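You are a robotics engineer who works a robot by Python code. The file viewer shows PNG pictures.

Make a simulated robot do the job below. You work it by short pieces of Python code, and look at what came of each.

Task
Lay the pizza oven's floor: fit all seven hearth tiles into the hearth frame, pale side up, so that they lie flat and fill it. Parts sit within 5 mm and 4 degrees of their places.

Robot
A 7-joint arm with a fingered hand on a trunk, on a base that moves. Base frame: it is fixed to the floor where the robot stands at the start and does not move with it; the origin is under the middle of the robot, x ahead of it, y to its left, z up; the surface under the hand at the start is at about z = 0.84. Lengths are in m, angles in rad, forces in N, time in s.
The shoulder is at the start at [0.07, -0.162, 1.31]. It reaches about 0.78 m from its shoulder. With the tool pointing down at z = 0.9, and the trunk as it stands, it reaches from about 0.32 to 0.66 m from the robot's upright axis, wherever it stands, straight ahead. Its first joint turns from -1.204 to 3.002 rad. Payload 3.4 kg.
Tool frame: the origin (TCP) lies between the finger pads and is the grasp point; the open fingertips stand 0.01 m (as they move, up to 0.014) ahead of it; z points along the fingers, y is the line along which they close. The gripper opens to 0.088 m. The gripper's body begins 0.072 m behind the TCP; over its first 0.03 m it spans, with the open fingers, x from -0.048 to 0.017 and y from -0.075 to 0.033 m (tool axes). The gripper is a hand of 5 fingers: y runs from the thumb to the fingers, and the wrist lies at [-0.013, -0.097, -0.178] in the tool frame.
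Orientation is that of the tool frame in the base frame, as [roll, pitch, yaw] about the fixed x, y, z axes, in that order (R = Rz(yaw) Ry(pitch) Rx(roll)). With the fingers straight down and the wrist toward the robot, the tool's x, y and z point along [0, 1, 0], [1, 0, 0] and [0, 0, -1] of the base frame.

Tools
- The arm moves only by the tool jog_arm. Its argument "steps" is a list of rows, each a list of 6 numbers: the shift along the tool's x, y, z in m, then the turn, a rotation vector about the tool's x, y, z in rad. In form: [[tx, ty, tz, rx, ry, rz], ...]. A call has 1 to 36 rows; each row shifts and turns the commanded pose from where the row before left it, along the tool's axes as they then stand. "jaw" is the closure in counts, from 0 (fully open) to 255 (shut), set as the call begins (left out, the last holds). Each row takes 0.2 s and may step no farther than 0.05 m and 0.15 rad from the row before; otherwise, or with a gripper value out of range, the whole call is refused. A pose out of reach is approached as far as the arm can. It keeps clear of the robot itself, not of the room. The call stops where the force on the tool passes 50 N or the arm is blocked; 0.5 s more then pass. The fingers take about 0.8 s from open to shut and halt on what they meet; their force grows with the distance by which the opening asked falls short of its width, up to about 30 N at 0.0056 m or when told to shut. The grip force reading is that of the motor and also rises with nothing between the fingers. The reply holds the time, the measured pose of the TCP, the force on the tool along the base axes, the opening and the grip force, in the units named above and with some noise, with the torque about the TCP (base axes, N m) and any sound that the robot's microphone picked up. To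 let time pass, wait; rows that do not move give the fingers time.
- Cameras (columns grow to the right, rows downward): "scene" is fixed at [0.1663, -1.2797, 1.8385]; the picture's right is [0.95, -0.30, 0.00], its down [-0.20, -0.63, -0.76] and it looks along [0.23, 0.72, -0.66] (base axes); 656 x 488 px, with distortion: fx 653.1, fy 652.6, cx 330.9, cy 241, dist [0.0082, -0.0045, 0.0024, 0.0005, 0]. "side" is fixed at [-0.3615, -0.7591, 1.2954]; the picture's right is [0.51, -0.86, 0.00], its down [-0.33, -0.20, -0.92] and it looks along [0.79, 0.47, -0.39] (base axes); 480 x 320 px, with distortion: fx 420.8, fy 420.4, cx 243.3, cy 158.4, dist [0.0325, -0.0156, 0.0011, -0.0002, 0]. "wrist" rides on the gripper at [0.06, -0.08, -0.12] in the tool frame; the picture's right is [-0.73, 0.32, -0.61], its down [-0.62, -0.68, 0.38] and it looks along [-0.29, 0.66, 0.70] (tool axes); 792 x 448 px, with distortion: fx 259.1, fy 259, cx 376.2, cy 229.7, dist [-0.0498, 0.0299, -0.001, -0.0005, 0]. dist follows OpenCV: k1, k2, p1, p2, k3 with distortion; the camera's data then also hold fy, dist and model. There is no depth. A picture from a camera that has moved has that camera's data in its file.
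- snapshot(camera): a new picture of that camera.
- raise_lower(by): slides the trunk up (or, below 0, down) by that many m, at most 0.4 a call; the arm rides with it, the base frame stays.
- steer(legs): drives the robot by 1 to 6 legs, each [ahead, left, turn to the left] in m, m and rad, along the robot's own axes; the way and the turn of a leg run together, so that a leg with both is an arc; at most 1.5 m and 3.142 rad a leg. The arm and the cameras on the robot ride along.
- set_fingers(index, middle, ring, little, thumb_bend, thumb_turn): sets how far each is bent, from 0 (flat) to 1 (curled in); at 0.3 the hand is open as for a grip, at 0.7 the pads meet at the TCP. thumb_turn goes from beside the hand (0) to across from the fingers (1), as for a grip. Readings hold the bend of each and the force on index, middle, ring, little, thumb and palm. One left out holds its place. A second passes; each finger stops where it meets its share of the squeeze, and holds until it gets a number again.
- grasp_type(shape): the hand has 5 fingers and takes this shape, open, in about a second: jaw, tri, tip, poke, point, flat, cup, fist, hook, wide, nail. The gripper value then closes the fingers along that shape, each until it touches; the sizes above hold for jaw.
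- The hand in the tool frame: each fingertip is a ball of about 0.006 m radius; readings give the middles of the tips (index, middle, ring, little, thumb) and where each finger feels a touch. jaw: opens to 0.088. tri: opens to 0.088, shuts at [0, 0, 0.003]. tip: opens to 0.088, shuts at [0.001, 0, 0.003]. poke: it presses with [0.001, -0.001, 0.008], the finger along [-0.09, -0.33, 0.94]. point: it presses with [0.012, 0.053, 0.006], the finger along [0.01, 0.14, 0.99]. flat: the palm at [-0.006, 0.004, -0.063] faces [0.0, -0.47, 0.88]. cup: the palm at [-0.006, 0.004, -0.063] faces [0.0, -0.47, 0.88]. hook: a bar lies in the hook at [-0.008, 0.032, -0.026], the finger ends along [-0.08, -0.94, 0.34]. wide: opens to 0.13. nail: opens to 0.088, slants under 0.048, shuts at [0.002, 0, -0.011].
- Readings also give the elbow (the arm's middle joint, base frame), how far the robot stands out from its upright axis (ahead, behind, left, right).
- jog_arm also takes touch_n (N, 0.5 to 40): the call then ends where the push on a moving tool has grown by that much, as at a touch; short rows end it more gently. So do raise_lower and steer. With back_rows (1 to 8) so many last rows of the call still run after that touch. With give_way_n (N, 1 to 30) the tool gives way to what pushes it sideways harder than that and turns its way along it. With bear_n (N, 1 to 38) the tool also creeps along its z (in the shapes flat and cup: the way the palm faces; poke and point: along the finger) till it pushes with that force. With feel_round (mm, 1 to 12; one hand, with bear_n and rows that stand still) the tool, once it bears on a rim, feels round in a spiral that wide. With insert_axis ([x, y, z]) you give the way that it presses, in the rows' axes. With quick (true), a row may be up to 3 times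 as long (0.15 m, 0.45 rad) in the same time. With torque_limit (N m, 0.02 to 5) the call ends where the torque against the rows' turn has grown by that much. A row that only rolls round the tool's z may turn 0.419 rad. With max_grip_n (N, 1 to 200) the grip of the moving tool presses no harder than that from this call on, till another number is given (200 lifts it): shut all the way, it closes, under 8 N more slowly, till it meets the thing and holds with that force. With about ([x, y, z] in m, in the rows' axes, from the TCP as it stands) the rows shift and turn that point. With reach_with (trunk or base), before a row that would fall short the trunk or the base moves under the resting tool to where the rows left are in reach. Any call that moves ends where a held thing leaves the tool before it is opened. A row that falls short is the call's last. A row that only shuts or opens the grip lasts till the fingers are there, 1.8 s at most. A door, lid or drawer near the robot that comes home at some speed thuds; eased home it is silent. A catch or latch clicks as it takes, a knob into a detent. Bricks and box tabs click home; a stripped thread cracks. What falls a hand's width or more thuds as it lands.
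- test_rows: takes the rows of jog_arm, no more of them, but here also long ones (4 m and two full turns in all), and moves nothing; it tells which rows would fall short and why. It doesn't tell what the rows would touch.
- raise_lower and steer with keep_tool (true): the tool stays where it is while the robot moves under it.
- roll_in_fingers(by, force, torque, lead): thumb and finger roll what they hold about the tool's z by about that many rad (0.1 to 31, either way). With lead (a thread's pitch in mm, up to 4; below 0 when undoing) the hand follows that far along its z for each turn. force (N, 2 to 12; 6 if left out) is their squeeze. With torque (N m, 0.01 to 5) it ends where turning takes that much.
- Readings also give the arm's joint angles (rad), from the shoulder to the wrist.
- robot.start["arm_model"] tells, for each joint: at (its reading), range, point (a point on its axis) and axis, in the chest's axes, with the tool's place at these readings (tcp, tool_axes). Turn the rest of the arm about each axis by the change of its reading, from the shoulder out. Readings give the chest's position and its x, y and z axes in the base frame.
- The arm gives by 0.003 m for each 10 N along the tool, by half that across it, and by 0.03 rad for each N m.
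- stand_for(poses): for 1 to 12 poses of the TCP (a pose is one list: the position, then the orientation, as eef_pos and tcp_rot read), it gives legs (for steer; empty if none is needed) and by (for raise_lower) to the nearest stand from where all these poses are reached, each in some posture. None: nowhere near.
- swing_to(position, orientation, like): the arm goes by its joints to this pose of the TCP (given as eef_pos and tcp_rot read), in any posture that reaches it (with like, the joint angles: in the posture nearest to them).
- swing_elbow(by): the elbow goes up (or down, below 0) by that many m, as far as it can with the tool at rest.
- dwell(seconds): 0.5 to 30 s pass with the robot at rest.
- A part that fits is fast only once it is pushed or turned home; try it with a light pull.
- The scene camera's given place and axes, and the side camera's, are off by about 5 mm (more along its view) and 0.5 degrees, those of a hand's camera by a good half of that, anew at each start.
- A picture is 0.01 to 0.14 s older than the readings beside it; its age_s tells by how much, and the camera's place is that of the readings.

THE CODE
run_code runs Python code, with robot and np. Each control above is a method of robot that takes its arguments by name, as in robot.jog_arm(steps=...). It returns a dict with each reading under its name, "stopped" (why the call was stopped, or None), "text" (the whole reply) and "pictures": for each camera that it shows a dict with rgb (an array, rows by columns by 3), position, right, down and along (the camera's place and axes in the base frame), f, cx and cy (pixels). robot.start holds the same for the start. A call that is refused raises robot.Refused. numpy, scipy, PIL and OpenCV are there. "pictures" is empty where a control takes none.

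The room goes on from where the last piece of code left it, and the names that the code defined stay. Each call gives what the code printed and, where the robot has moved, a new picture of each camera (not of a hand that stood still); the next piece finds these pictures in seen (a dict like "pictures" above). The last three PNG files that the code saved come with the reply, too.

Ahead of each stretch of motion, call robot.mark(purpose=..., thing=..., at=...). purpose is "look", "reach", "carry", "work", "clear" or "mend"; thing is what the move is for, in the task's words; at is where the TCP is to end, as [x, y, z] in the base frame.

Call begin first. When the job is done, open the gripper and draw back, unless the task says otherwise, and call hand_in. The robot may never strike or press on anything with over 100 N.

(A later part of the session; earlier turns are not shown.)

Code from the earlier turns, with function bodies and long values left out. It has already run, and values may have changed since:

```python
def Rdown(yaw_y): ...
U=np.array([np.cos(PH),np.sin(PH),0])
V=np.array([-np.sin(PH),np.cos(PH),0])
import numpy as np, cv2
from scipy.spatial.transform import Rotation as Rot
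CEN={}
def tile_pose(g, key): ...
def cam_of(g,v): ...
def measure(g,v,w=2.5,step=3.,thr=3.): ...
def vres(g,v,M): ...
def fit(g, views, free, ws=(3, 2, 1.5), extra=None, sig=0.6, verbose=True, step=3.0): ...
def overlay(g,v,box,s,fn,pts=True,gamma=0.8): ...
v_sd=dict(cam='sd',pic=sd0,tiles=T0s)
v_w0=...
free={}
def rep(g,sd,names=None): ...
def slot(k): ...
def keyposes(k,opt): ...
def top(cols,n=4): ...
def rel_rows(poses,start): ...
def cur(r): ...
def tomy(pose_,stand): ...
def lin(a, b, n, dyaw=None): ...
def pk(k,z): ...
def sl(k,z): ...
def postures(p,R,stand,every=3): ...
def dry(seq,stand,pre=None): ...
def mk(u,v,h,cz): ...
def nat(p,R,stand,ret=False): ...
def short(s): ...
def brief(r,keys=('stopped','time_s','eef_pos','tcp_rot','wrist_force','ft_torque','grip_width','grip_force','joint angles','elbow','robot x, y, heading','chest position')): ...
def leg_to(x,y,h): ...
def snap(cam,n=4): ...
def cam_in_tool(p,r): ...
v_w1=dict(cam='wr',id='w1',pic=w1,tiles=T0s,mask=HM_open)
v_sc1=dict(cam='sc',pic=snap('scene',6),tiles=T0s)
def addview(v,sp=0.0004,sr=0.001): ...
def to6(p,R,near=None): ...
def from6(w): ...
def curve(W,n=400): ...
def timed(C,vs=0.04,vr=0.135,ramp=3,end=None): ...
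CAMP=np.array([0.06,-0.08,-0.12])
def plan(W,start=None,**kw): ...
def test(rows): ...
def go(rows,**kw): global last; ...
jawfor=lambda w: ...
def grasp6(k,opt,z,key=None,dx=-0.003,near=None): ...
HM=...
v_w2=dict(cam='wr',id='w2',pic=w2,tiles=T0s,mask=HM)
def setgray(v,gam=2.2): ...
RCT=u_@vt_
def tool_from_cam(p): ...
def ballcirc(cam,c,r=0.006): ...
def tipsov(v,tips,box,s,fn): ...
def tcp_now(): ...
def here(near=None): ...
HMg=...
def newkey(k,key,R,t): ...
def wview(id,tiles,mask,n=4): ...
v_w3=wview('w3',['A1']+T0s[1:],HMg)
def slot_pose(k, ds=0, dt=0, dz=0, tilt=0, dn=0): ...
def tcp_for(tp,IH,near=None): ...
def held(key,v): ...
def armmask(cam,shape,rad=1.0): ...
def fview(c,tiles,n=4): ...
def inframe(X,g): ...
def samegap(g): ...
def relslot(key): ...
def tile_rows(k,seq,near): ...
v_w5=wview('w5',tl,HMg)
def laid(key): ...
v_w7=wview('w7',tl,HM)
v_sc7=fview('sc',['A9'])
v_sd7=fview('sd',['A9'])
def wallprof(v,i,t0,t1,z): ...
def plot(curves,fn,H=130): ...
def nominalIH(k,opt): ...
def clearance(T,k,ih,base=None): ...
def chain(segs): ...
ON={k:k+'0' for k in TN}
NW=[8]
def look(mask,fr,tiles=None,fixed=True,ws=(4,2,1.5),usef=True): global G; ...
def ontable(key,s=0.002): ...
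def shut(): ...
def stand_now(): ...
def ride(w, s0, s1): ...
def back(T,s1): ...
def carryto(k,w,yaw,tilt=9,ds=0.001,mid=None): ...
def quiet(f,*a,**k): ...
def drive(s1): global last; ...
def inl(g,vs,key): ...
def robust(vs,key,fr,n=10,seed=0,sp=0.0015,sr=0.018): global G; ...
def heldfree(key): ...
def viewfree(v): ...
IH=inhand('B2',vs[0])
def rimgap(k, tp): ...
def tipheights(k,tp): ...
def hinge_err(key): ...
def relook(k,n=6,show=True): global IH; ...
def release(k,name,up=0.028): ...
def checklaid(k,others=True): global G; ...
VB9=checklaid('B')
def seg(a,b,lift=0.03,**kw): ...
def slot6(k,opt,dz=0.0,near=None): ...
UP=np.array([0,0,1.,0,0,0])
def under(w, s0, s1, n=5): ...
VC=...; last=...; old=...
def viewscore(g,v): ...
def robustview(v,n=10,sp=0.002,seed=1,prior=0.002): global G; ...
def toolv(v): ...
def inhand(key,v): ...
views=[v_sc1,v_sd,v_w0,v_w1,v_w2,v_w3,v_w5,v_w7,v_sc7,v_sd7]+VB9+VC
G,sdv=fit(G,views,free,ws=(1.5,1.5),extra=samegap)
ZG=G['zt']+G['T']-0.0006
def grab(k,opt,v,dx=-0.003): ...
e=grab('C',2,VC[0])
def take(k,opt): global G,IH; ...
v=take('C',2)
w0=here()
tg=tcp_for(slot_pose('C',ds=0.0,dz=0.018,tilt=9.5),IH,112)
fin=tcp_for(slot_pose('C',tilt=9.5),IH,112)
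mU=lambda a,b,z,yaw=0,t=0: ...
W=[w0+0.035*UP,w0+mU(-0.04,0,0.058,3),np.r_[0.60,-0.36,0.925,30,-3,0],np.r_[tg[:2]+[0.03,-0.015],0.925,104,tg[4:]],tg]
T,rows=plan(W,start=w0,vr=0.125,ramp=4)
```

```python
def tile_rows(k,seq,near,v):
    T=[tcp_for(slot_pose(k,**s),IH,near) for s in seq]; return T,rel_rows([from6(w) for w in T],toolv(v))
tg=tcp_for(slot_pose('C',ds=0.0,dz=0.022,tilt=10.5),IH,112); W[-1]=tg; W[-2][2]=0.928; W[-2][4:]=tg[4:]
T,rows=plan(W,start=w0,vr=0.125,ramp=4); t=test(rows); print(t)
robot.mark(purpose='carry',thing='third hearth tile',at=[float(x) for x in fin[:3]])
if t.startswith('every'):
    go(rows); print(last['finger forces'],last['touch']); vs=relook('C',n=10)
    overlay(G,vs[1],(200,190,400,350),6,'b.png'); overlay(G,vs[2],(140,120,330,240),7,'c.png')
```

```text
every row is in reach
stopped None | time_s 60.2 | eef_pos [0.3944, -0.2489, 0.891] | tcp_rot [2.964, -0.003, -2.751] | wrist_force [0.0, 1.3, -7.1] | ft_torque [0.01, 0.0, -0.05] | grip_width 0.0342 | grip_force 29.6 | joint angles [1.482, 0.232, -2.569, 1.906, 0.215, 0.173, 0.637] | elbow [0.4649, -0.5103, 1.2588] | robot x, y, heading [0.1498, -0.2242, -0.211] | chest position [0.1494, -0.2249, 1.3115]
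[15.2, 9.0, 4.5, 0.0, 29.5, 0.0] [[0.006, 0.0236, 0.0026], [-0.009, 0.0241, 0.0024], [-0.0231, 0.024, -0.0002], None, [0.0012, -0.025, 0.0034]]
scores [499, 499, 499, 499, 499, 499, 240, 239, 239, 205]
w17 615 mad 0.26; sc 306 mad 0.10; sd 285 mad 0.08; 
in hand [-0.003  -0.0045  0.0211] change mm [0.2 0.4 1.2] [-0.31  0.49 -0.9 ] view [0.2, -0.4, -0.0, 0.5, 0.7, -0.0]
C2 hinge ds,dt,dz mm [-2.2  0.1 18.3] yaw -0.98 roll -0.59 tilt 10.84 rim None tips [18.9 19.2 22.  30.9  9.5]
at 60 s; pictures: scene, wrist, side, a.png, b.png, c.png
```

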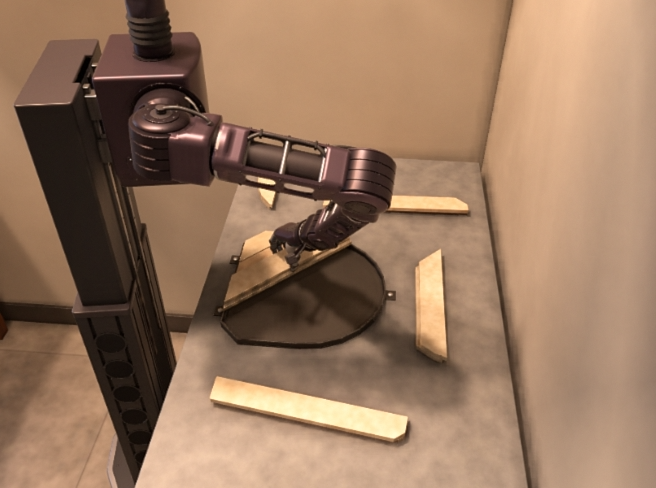

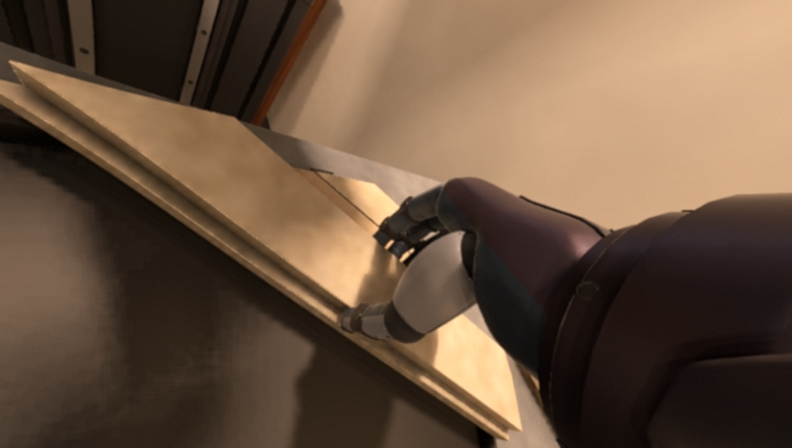

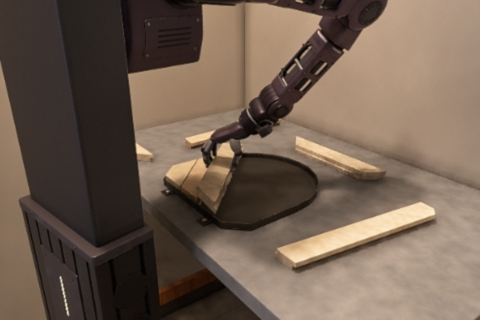

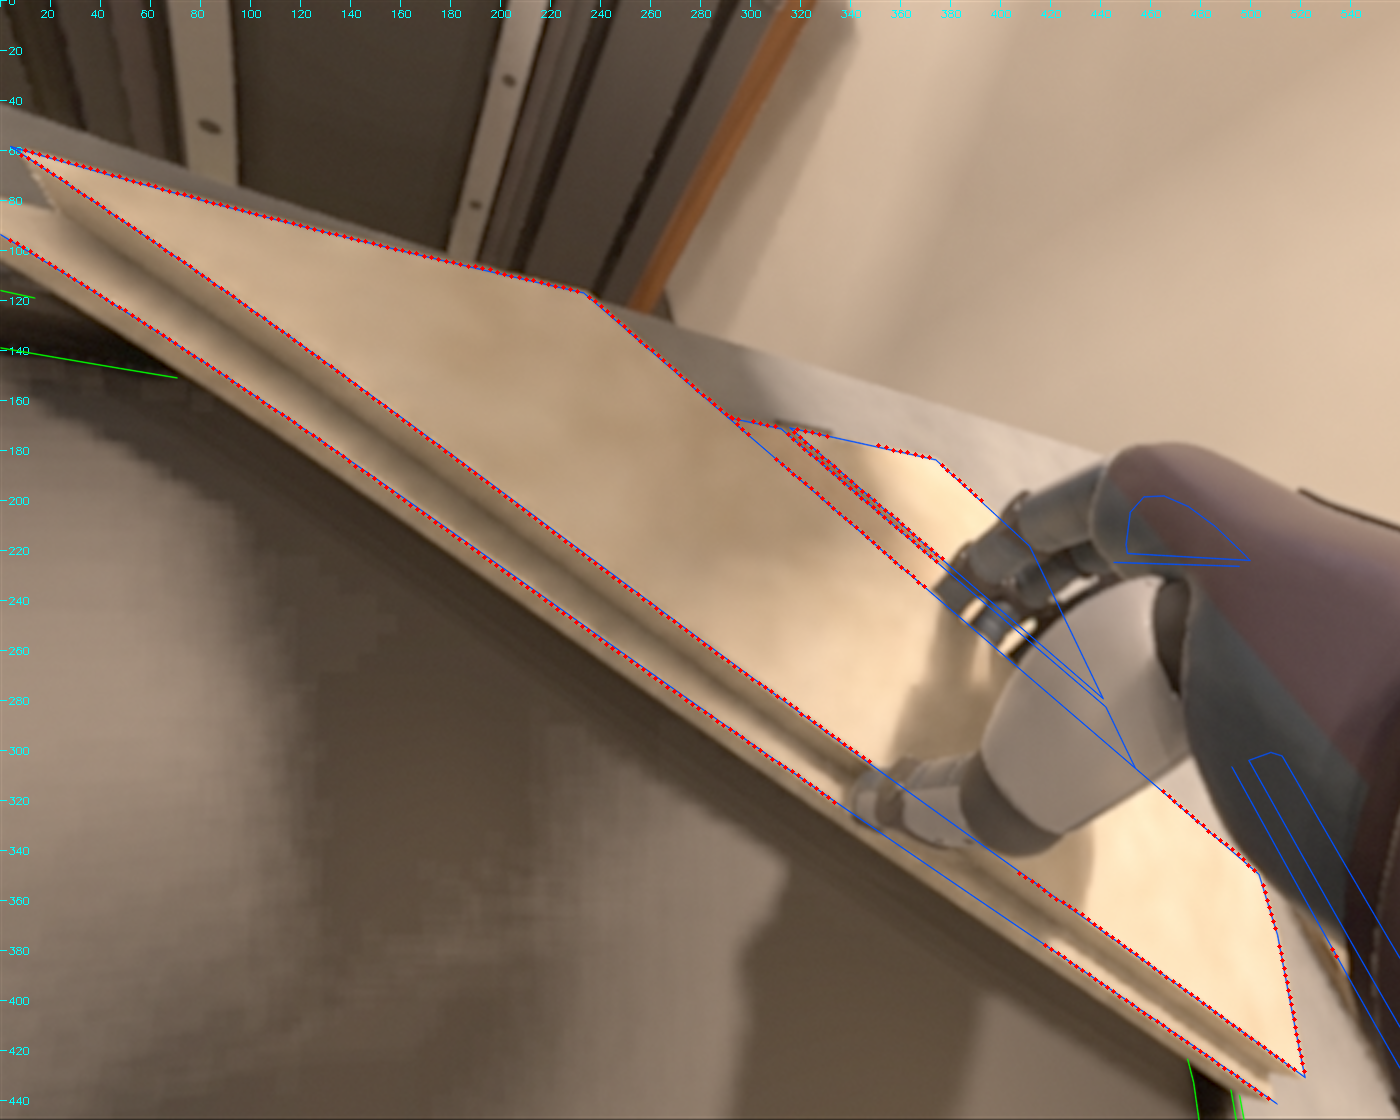

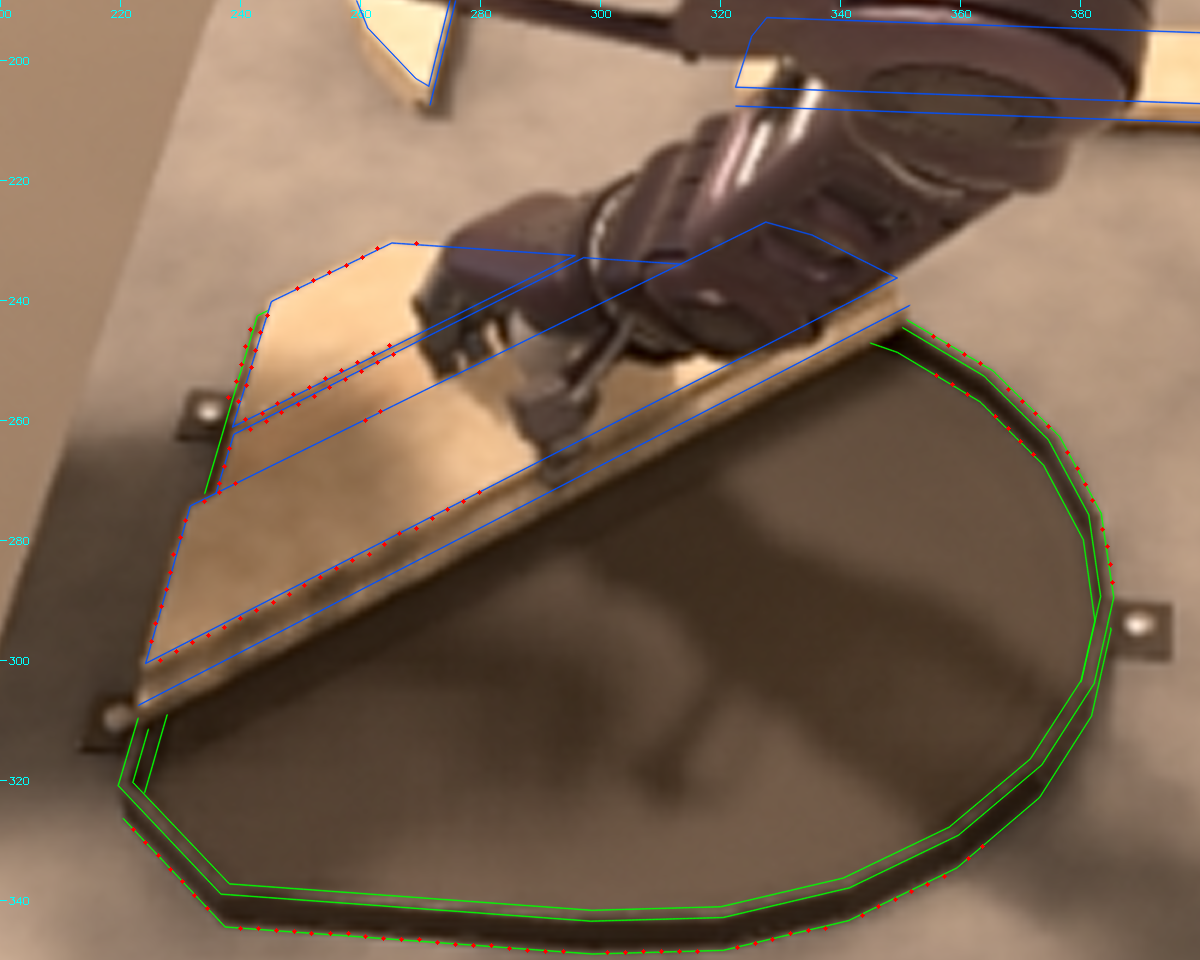

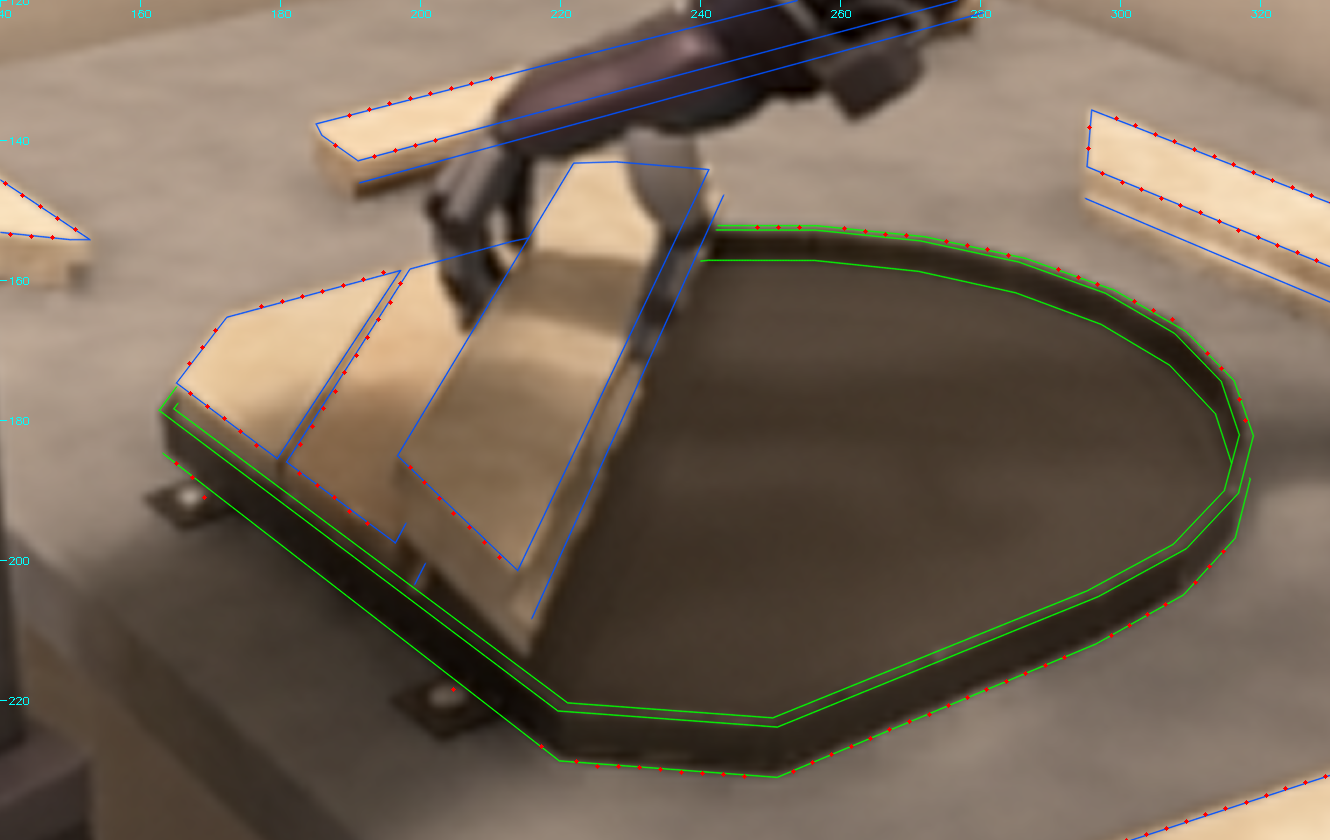

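```python
def bestdt(k,ds,dn,tilt):
    c=[]
    for dt in np.arange(-0.002,0.0021,0.00025):
        m=min(min(rimgap(k,slot_pose(k,ds=ds,dt=dt,dn=dn,tilt=tl)).values()) for tl in(0,tilt)); c.append((m-abs(dt)*100,dt))
    dt=max(c)[1]; print('dt',round(dt*1000,2),rimgap(k,slot_pose(k,ds=ds,dt=dt,dn=dn,tilt=tilt)),rimgap(k,slot_pose(k,ds=ds,dt=dt,dn=dn)),'tips',tipheights(k,slot_pose(k,ds=ds,dt=dt,dn=dn,tilt=tilt))); return dt
dt=bestdt('C',-0.0003,-0.2,10.9)
T,rows=tile_rows('C',[dict(ds=-0.0003,dt=dt,dz=z,tilt=10.9,dn=-0.2) for z in(0.0175,0.016,0.013,0.009,0.006,0.004,0.0025,0.0012,0.0,-0.001,-0.002,-0.003)],112,vs[0])
t=test(rows); print(np.round(rows[:2],4),t)
if t.startswith('every'):
    go(rows,touch_n=3); print(last['finger forces'],last['touch']); vs=relook('C')
```

```text
dt 0.5 {9: np.float64(1.8), 10: np.float64(1.9), 11: np.float64(2.4), 14: np.float64(1.9)} {9: np.float64(1.7), 10: np.float64(1.7), 11: np.float64(1.7), 12: np.float64(4.8), 14: np.float64(1.7)} tips [ 0.6  1.1  4.  13.  -8.8]
[[ 0.0003 -0.0021  0.0004 -0.0009 -0.0077 -0.0152]
 [ 0.     -0.0003  0.0015  0.      0.      0.    ]] every row is in reach
stopped stopped in row 12: the force on the tool changed by as much as was asked; the commanded pose now lies on the row's line, as far along as the tool got | time_s 63.2 | eef_pos [0.3955, -0.25, 0.8699] | tcp_rot [2.963, 0.01, -2.742] | wrist_force [0.4, 0.6, -5.2] | ft_torque [-0.07, -0.02, 0.05] | grip_width 0.0342 | grip_force 30.2 | joint angles [1.426, 0.23, -2.569, 1.84, 0.194, 0.194, 0.611] | elbow [0.4607, -0.5099, 1.2432] | robot x, y, heading [0.1498, -0.2242, -0.211] | chest position [0.1493, -0.2252, 1.3115]
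[17.2, 9.5, 4.1, 0.0, 30.1, 0.0] [[0.006, 0.0239, 0.0032], [-0.0094, 0.0242, 0.0028], [-0.0231, 0.0252, 0.0013], None, [-0.0003, -0.0253, 0.002]]
scores [466, 466, 466, 466, 466, 466]
w18 641 mad 0.25; sc 309 mad 0.11; sd 288 mad 0.09; 
in hand [-0.0029 -0.0045  0.0211] change mm [ 0.1 -0.1  0.1] [-0.38 -0.58  0.73] view [-1.4, 1.2, 0.4, -0.2, -0.2, -0.1]
C2 hinge ds,dt,dz mm [1.2 1.4 0.1] yaw 0.38 roll -0.06 tilt 10.19 rim {9: np.float64(0.8), 10: np.float64(1.0), 11: np.float64(1.9), 14: np.float64(4.9)} tips [ 0.3  0.8  3.8 12.8 -9.5]
at 63 s; pictures: scene, wrist, side, a.png
```

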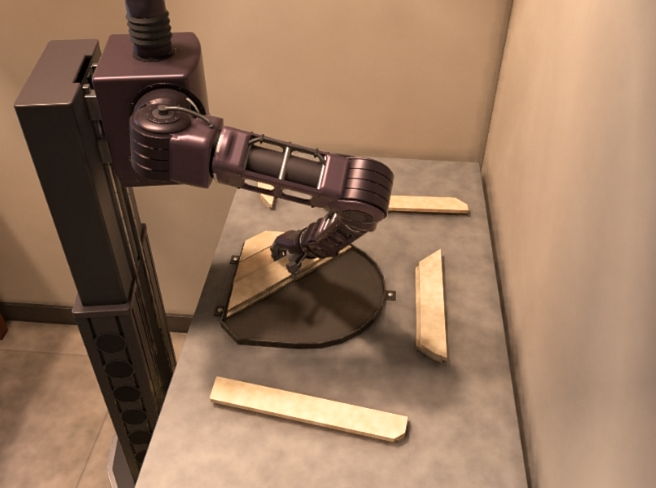

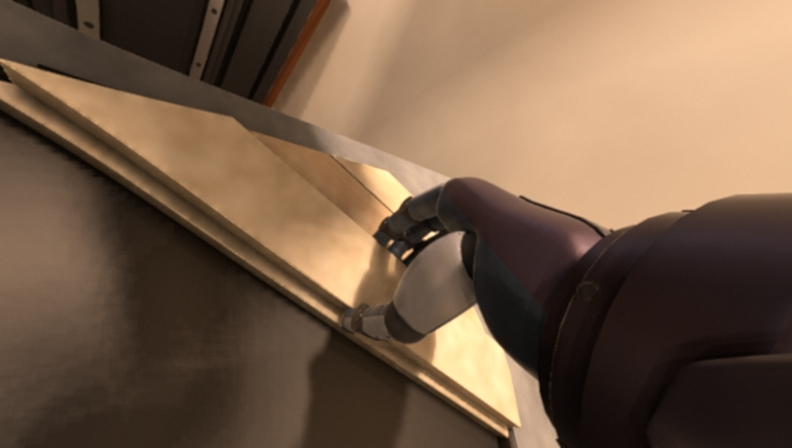

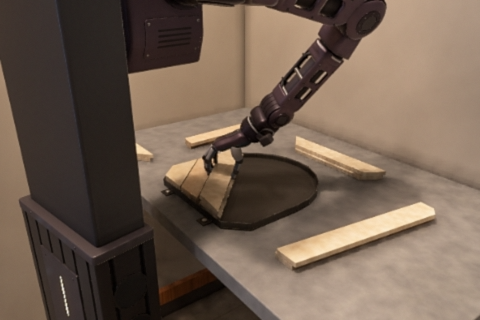

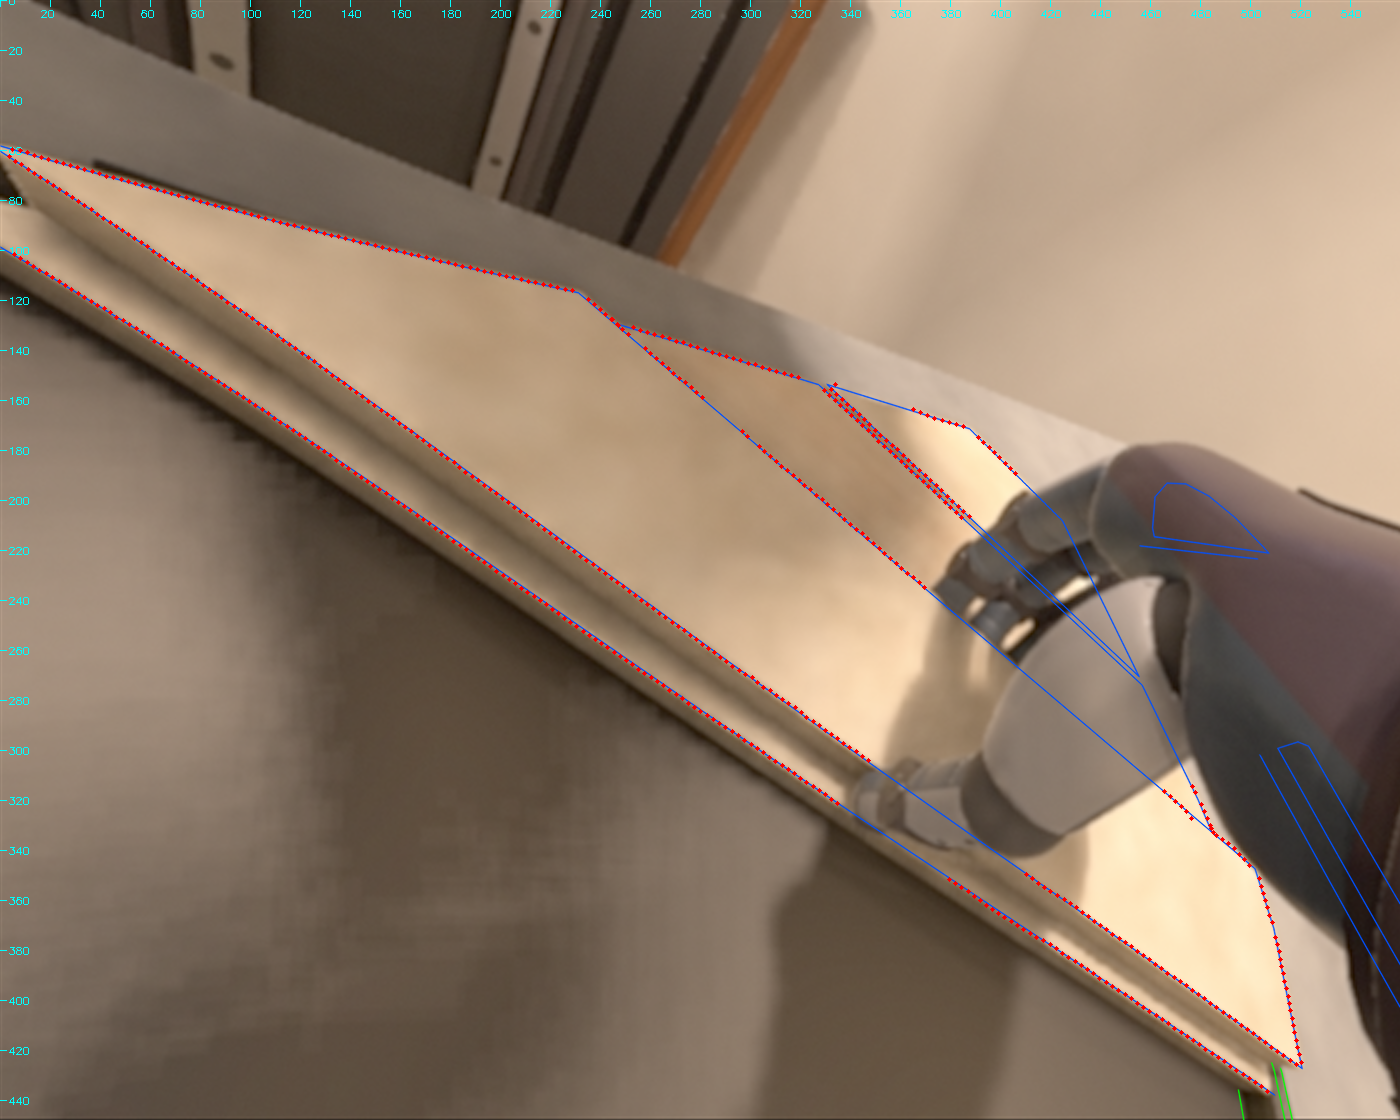

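```python
def nudge(k,v,ds,dt,dn,tilt,dz=0.0002,n=3,**kw):
    a=to6(*toolv(v)); b=tcp_for(slot_pose(k,ds=ds,dt=dt,dz=dz,tilt=tilt,dn=dn),IH,a[3]); b[4:]=a[4:]; b[2]=a[2]+dz
    rows=rel_rows([from6(a+(b-a)*t) for t in np.linspace(0,1,n+1)[1:]],from6(a)); print('nudge',np.round(np.sum(rows,0),4)); go(rows,**kw)
nudge('C',vs[0],-0.0003,0.0002,-0.15,10.19,touch_n=7); vs=relook('C',n=3)
```

```text
nudge [ 0.001   0.0016  0.0001  0.0001 -0.0016  0.0091]
stopped None | time_s 64.0 | eef_pos [0.3952, -0.2499, 0.87] | tcp_rot [2.965, 0.012, -2.748] | wrist_force [0.9, -1.5, -6.1] | ft_torque [-0.03, -0.01, 0.06] | grip_width 0.0342 | grip_force 30.1 | joint angles [1.424, 0.234, -2.567, 1.845, 0.194, 0.185, 0.611] | elbow [0.4621, -0.5107, 1.2432] | robot x, y, heading [0.1498, -0.2242, -0.211] | chest position [0.1498, -0.2253, 1.3115]
scores [500, 500, 500]
w19 644 mad 0.25; sc 308 mad 0.12; sd 288 mad 0.09; 
in hand [-0.003  -0.0046  0.0211] change mm [-0.1 -0.1  0. ] [-0.1   0.03  0.23] view [-0.9, -0.2, -0.5, 0.6, -0.0, -0.0]
C2 hinge ds,dt,dz mm [ 0.6  1.5 -0.2] yaw 0.44 roll -0.10 tilt 10.23 rim {9: np.float64(0.6), 10: np.float64(0.6), 11: np.float64(1.4), 12: np.float64(6.0), 14: np.float64(4.7)} tips [ 0.1  0.6  3.5 12.6 -9.8]
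at 64 s; pictures: scene, wrist, side, a.png
```

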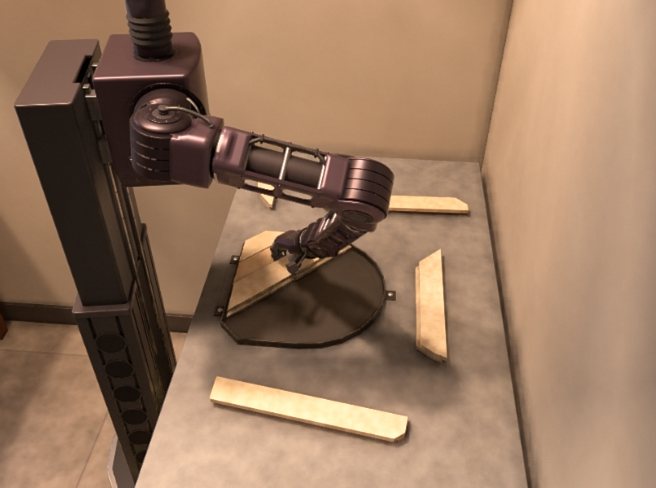

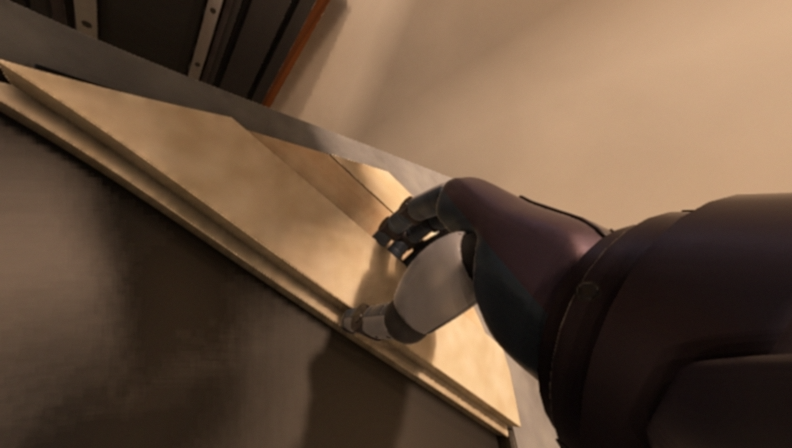

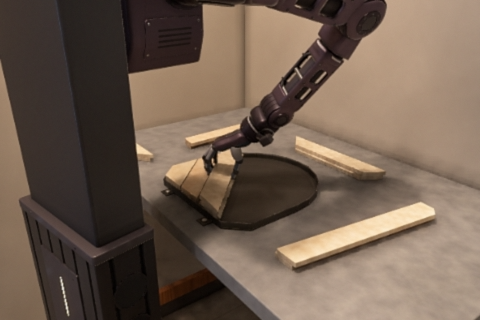

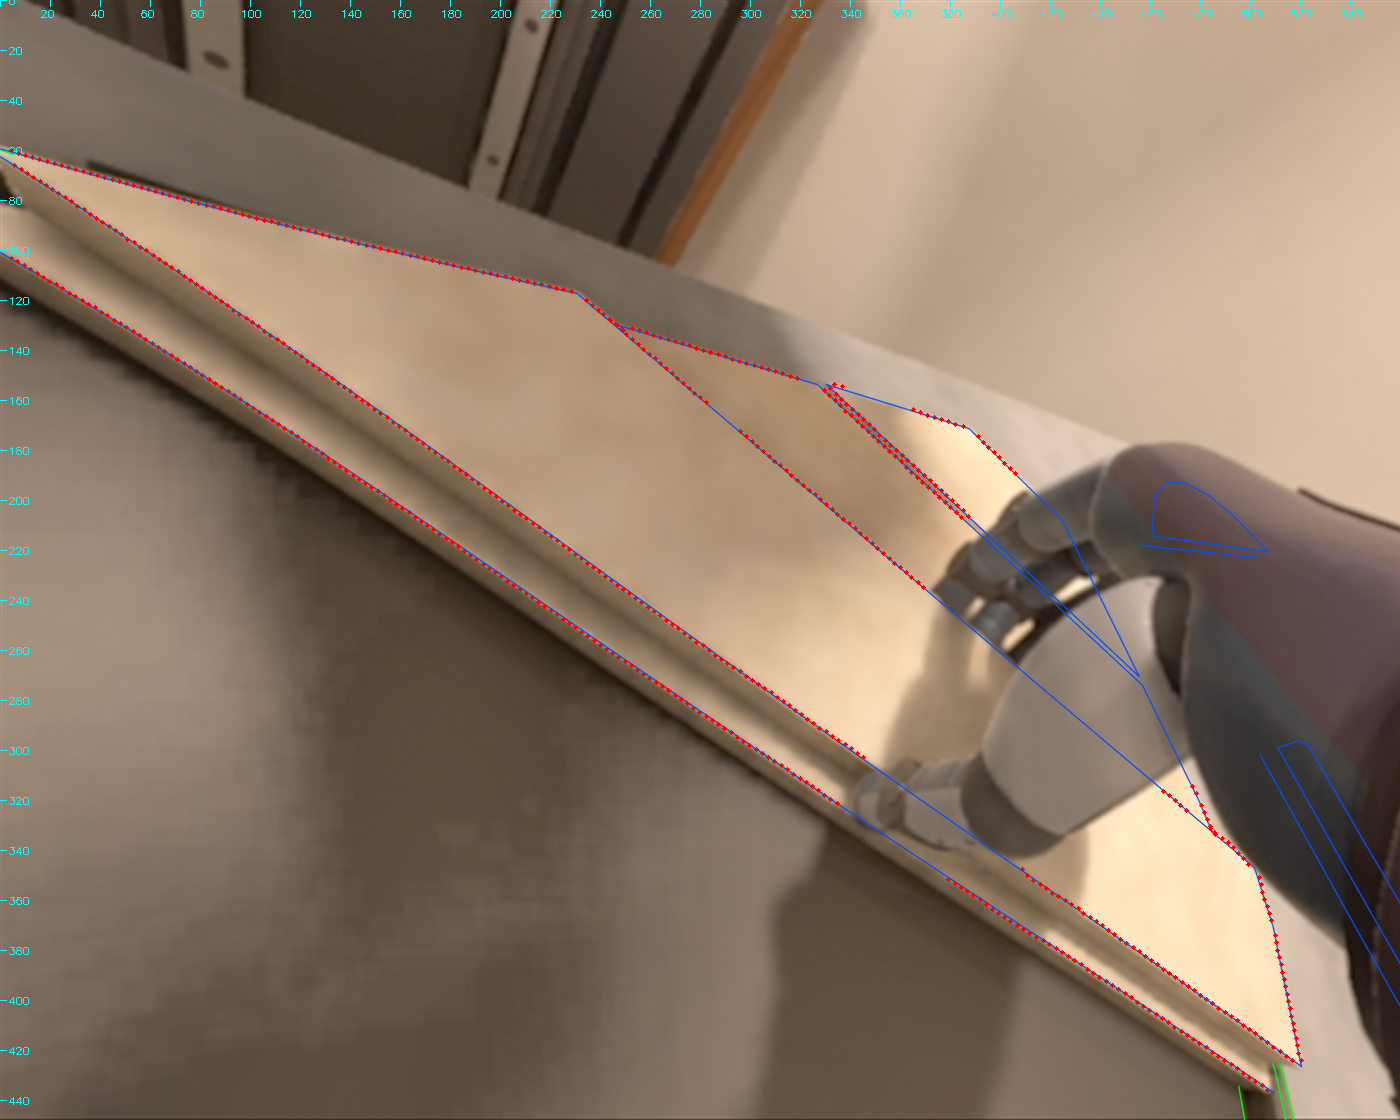

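```python
release('C','third hearth tile'); VC9=checklaid('C')
```

```text
stopped None | time_s 65.8 | eef_pos [0.394, -0.2499, 0.8988] | tcp_rot [2.964, 0.012, -2.75] | wrist_force [-0.3, -0.4, 0.6] | ft_torque [-0.02, -0.02, 0.0] | grip_width 0.0671 | grip_force 0.1 | joint angles [1.504, 0.248, -2.564, 1.943, 0.211, 0.157, 0.634] | elbow [0.4601, -0.5183, 1.2675] | robot x, y, heading [0.1498, -0.2242, -0.211] | chest position [0.1489, -0.2245, 1.3106]
[]
w20 713 mad 0.18; sc 333 mad 0.11; sd 297 mad 0.09; 
A9 ds,dt,dz mm [-1.2  0.5  0. ] rot(n,t,z) deg [ 0.    0.   -0.61]
B9 ds,dt,dz mm [-0.8 -0.5  0. ] rot(n,t,z) deg [0. 0. 0.]
C9 ds,dt,dz mm [3.9 0.7 0.2] rot(n,t,z) deg [-0.27 -0.12  0.09]
at 66 s; pictures: scene, wrist, side, a.png, b.png, c.png
```

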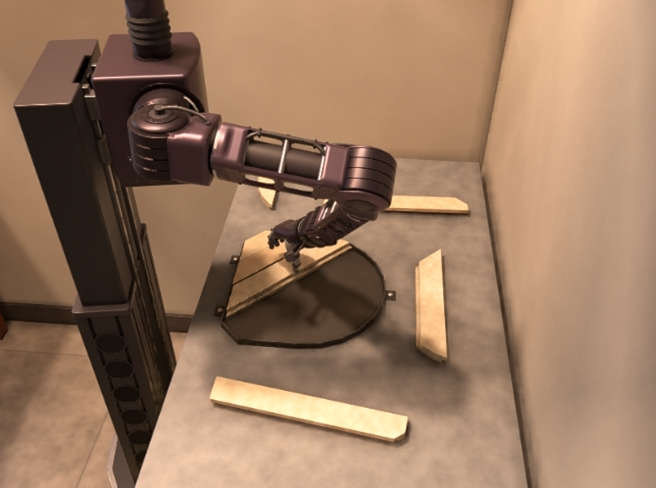

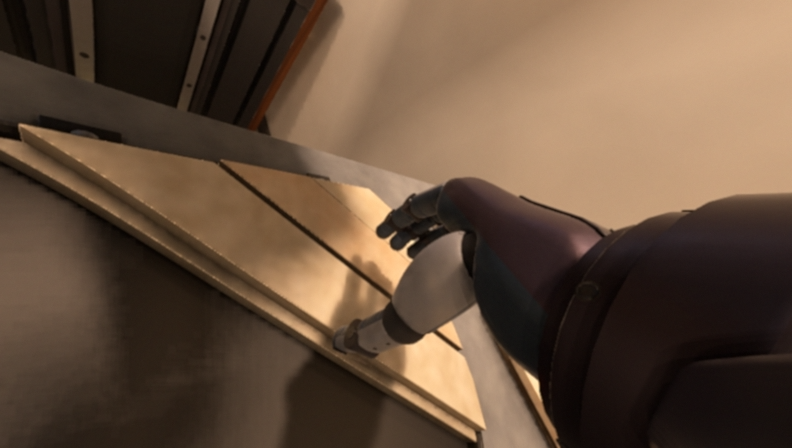

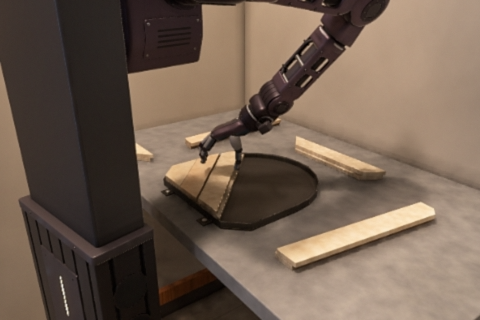

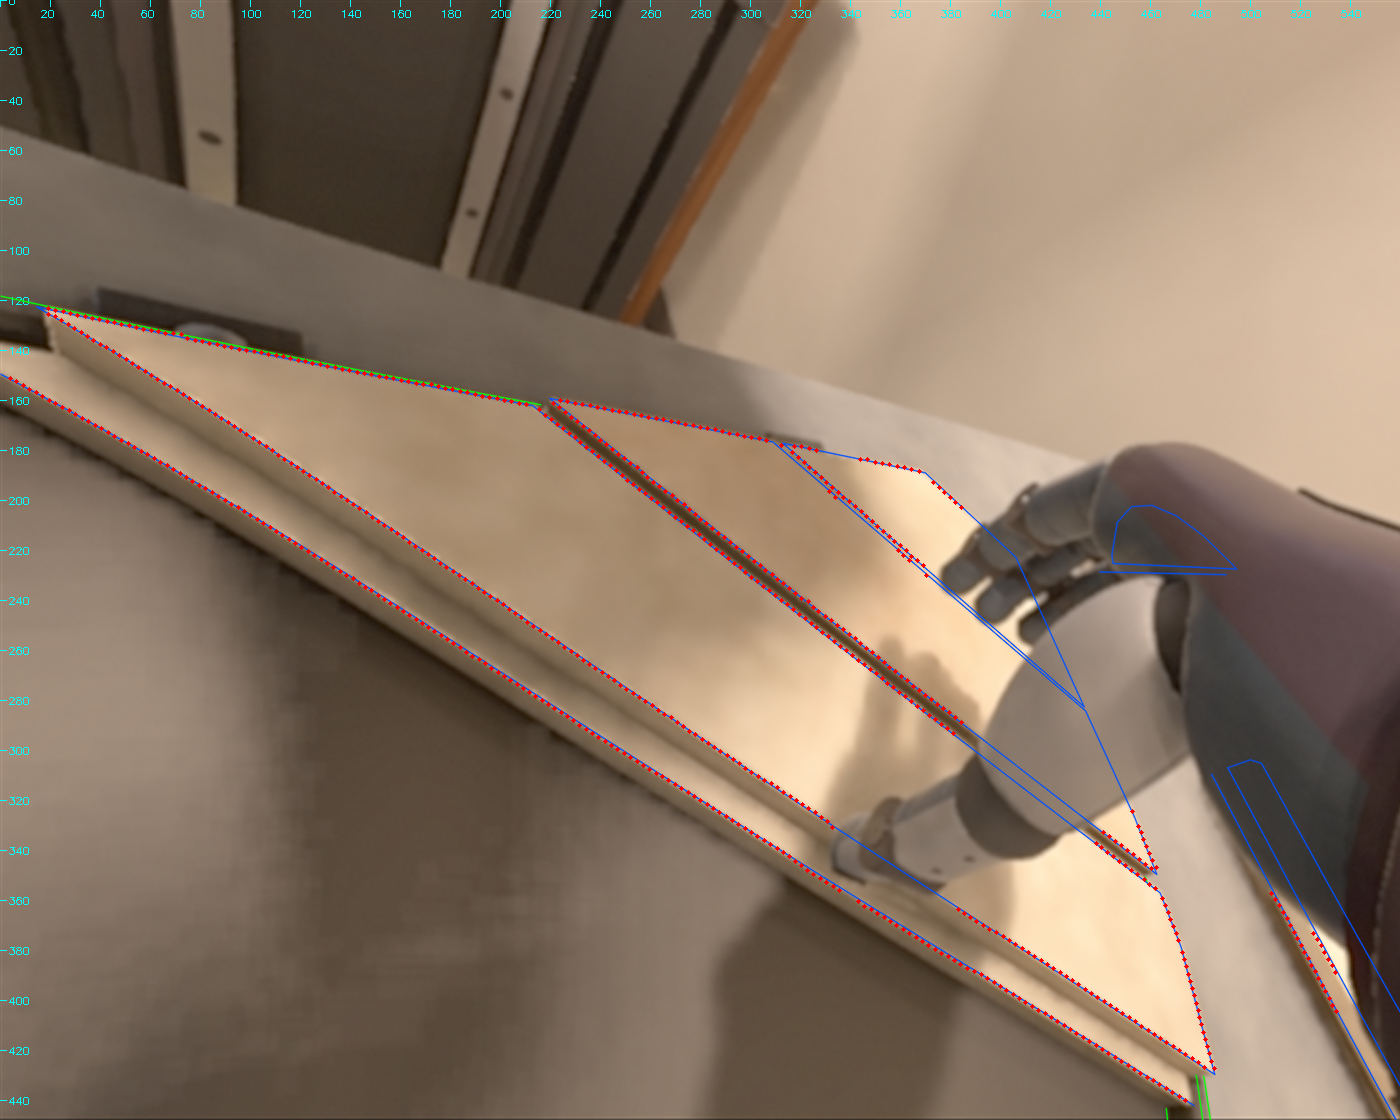

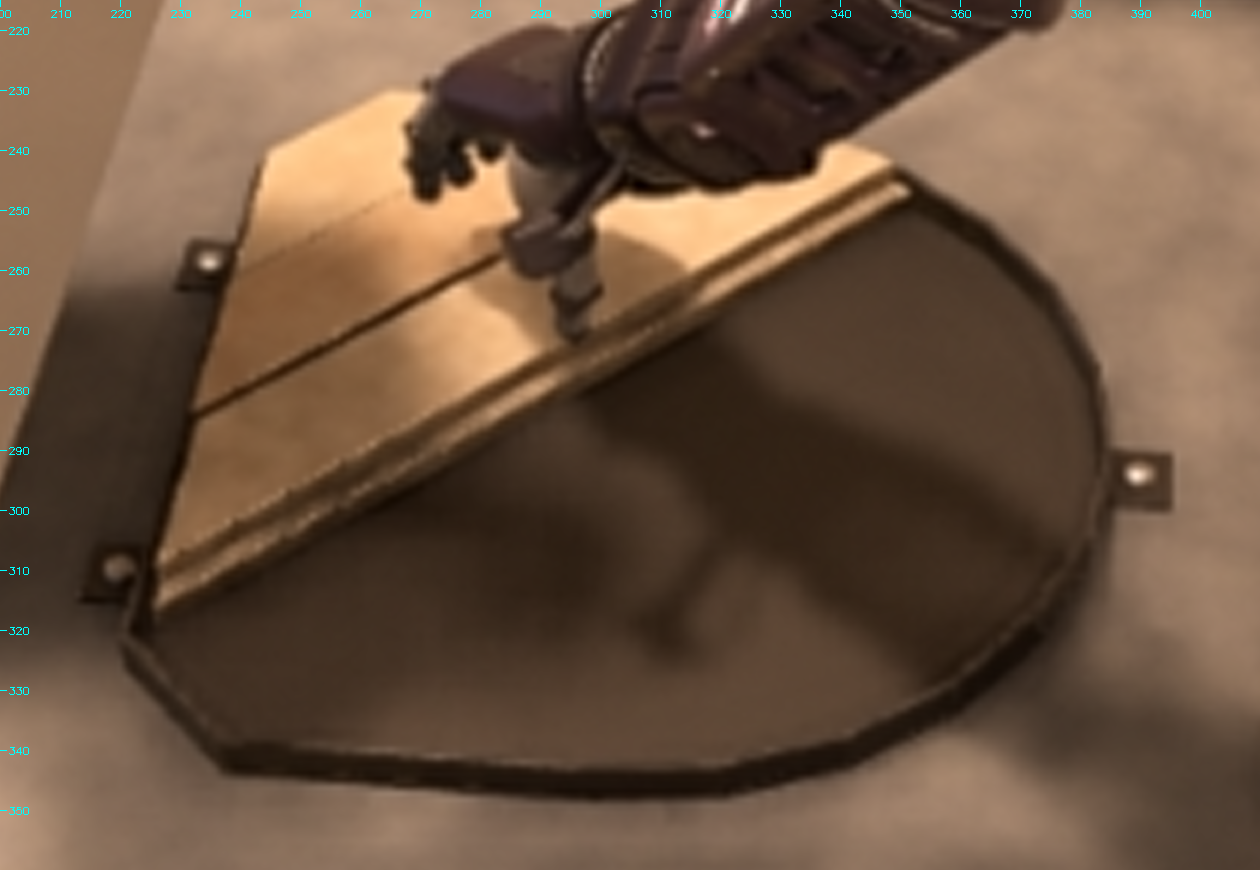

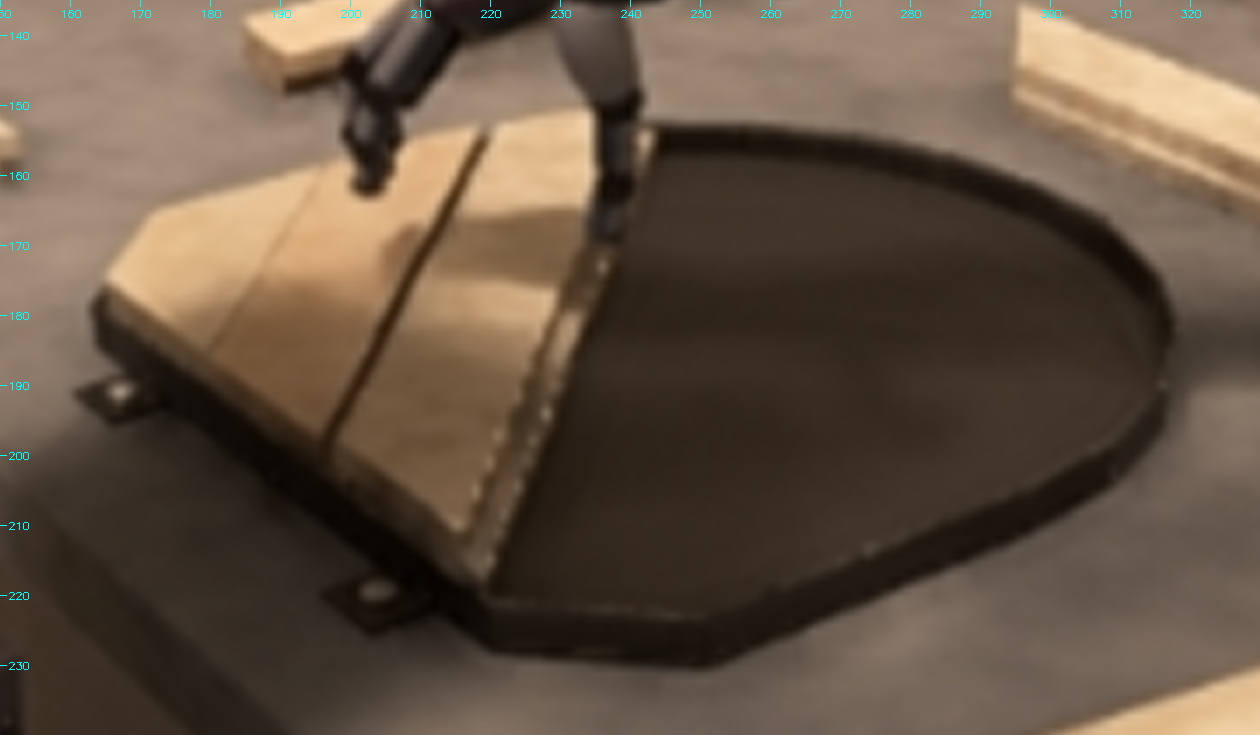

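```python
def strip_axes():
    NA=G['fa']+G['cut']; return np.array([np.cos(NA),np.sin(NA),0]),np.array([-np.sin(NA),np.cos(NA),0]),np.array([G['fx'],G['fy'],0])
def tips_st(w):
    P,R=from6(w); X=np.array(last['fingertips'])@R.T+P; n,t,o=strip_axes()
    return np.c_[(X-o)@n,(X-o)@t,X[:,2]-(G['zt']+G['hf']+G['T'])]
v=VC9[0]; a=to6(*toolv(v)); ts=tips_st(a); print((ts*1000).round(1),'face',round((G['bC']+0.0039)*1000,1),'CoM t',CEN['C'][1])
n_,t_,o_=strip_axes(); N6=np.r_[n_,0,0,0]; T6=np.r_[t_,0,0,0]
low=a+UP*(-0.0028-ts[4,2])+T6*(CEN['C'][1]+0.0007-ts[4,1])
gap=ts[4,0]-0.006-(G['bC']+0.0039); print('gap',gap)
need=ts[4,0]-0.006-(G['bC']-0.001)+0.0015; print('push',need)
P_=[a+(low-a)*0.4,a+(low-a)*0.8-N6*0.001,low-N6*0.002]+[low-N6*x for x in np.linspace(0.002,need,6)[1:]]
rows=rel_rows([from6(w) for w in P_],from6(a)); print(test(rows))
robot.mark(purpose='mend',thing='third hearth tile',at=[float(x) for x in P_[-1][:3]])
go(rows[:3]); go(rows[3:],touch_n=14); print(last['finger forces'],last['touch'])
VC9=checklaid('C'); print((tips_st(to6(*toolv(VC9[0])))*1000).round(1))
```

```text
[[-106.4  -17.3   36.5]
 [-106.6   -3.6   36.4]
 [-106.8   10.7   41.2]
 [-102.4   22.3   51. ]
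 [ -27.3  -12.2   23.4]] face -41.5 CoM t -0.008653838960330796
gap 0.008285259490024267
push 0.014685259490024269
every row is in reach
stopped None | time_s 66.8 | eef_pos [0.3975, -0.2467, 0.8736] | tcp_rot [2.964, 0.01, -2.748] | wrist_force [-0.2, -0.4, -0.4] | ft_torque [0.01, 0.0, 0.01] | grip_width 0.0671 | grip_force 0.0 | joint angles [1.429, 0.223, -2.562, 1.841, 0.201, 0.187, 0.62] | elbow [0.4622, -0.5109, 1.2425] | robot x, y, heading [0.1498, -0.2242, -0.211] | chest position [0.1491, -0.2245, 1.3107]
stopped None | time_s 68.4 | eef_pos [0.3932, -0.2355, 0.8721] | tcp_rot [2.965, 0.01, -2.75] | wrist_force [0.4, -2.1, 1.1] | ft_torque [-0.04, -0.03, 0.0] | grip_width 0.0699 | grip_force 0.0 | joint angles [1.417, 0.201, -2.548, 1.85, 0.209, 0.152, 0.628] | elbow [0.4648, -0.5053, 1.2375] | robot x, y, heading [0.1498, -0.2243, -0.211] | chest position [0.1496, -0.2255, 1.3112]
[0.0, 0.0, 0.0, 0.0, 2.2, 0.0] [None, None, None, None, [0.0002, -0.0384, 0.0032]]
w21 744 mad 0.25; sc 313 mad 0.10; sd 278 mad 0.09; 
A9 ds,dt,dz mm [-1.4  0.7  0. ] rot(n,t,z) deg [ 0.   0.  -0.6]
B9 ds,dt,dz mm [-1.5 -0.2  0. ] rot(n,t,z) deg [ 0.   0.  -0.1]
C9 ds,dt,dz mm [0.2 0.1 0.5] rot(n,t,z) deg [-0.13 -0.5  -0.15]
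[[-118.8  -12.7   10. ]
 [-119.1    1.     9.9]
 [-119.2   15.2   14.7]
 [-114.9   26.8   24.5]
 [ -37.5   -6.8   -2.7]]
at 69 s; pictures: scene, wrist, side, a.png, b.png, c.png
```

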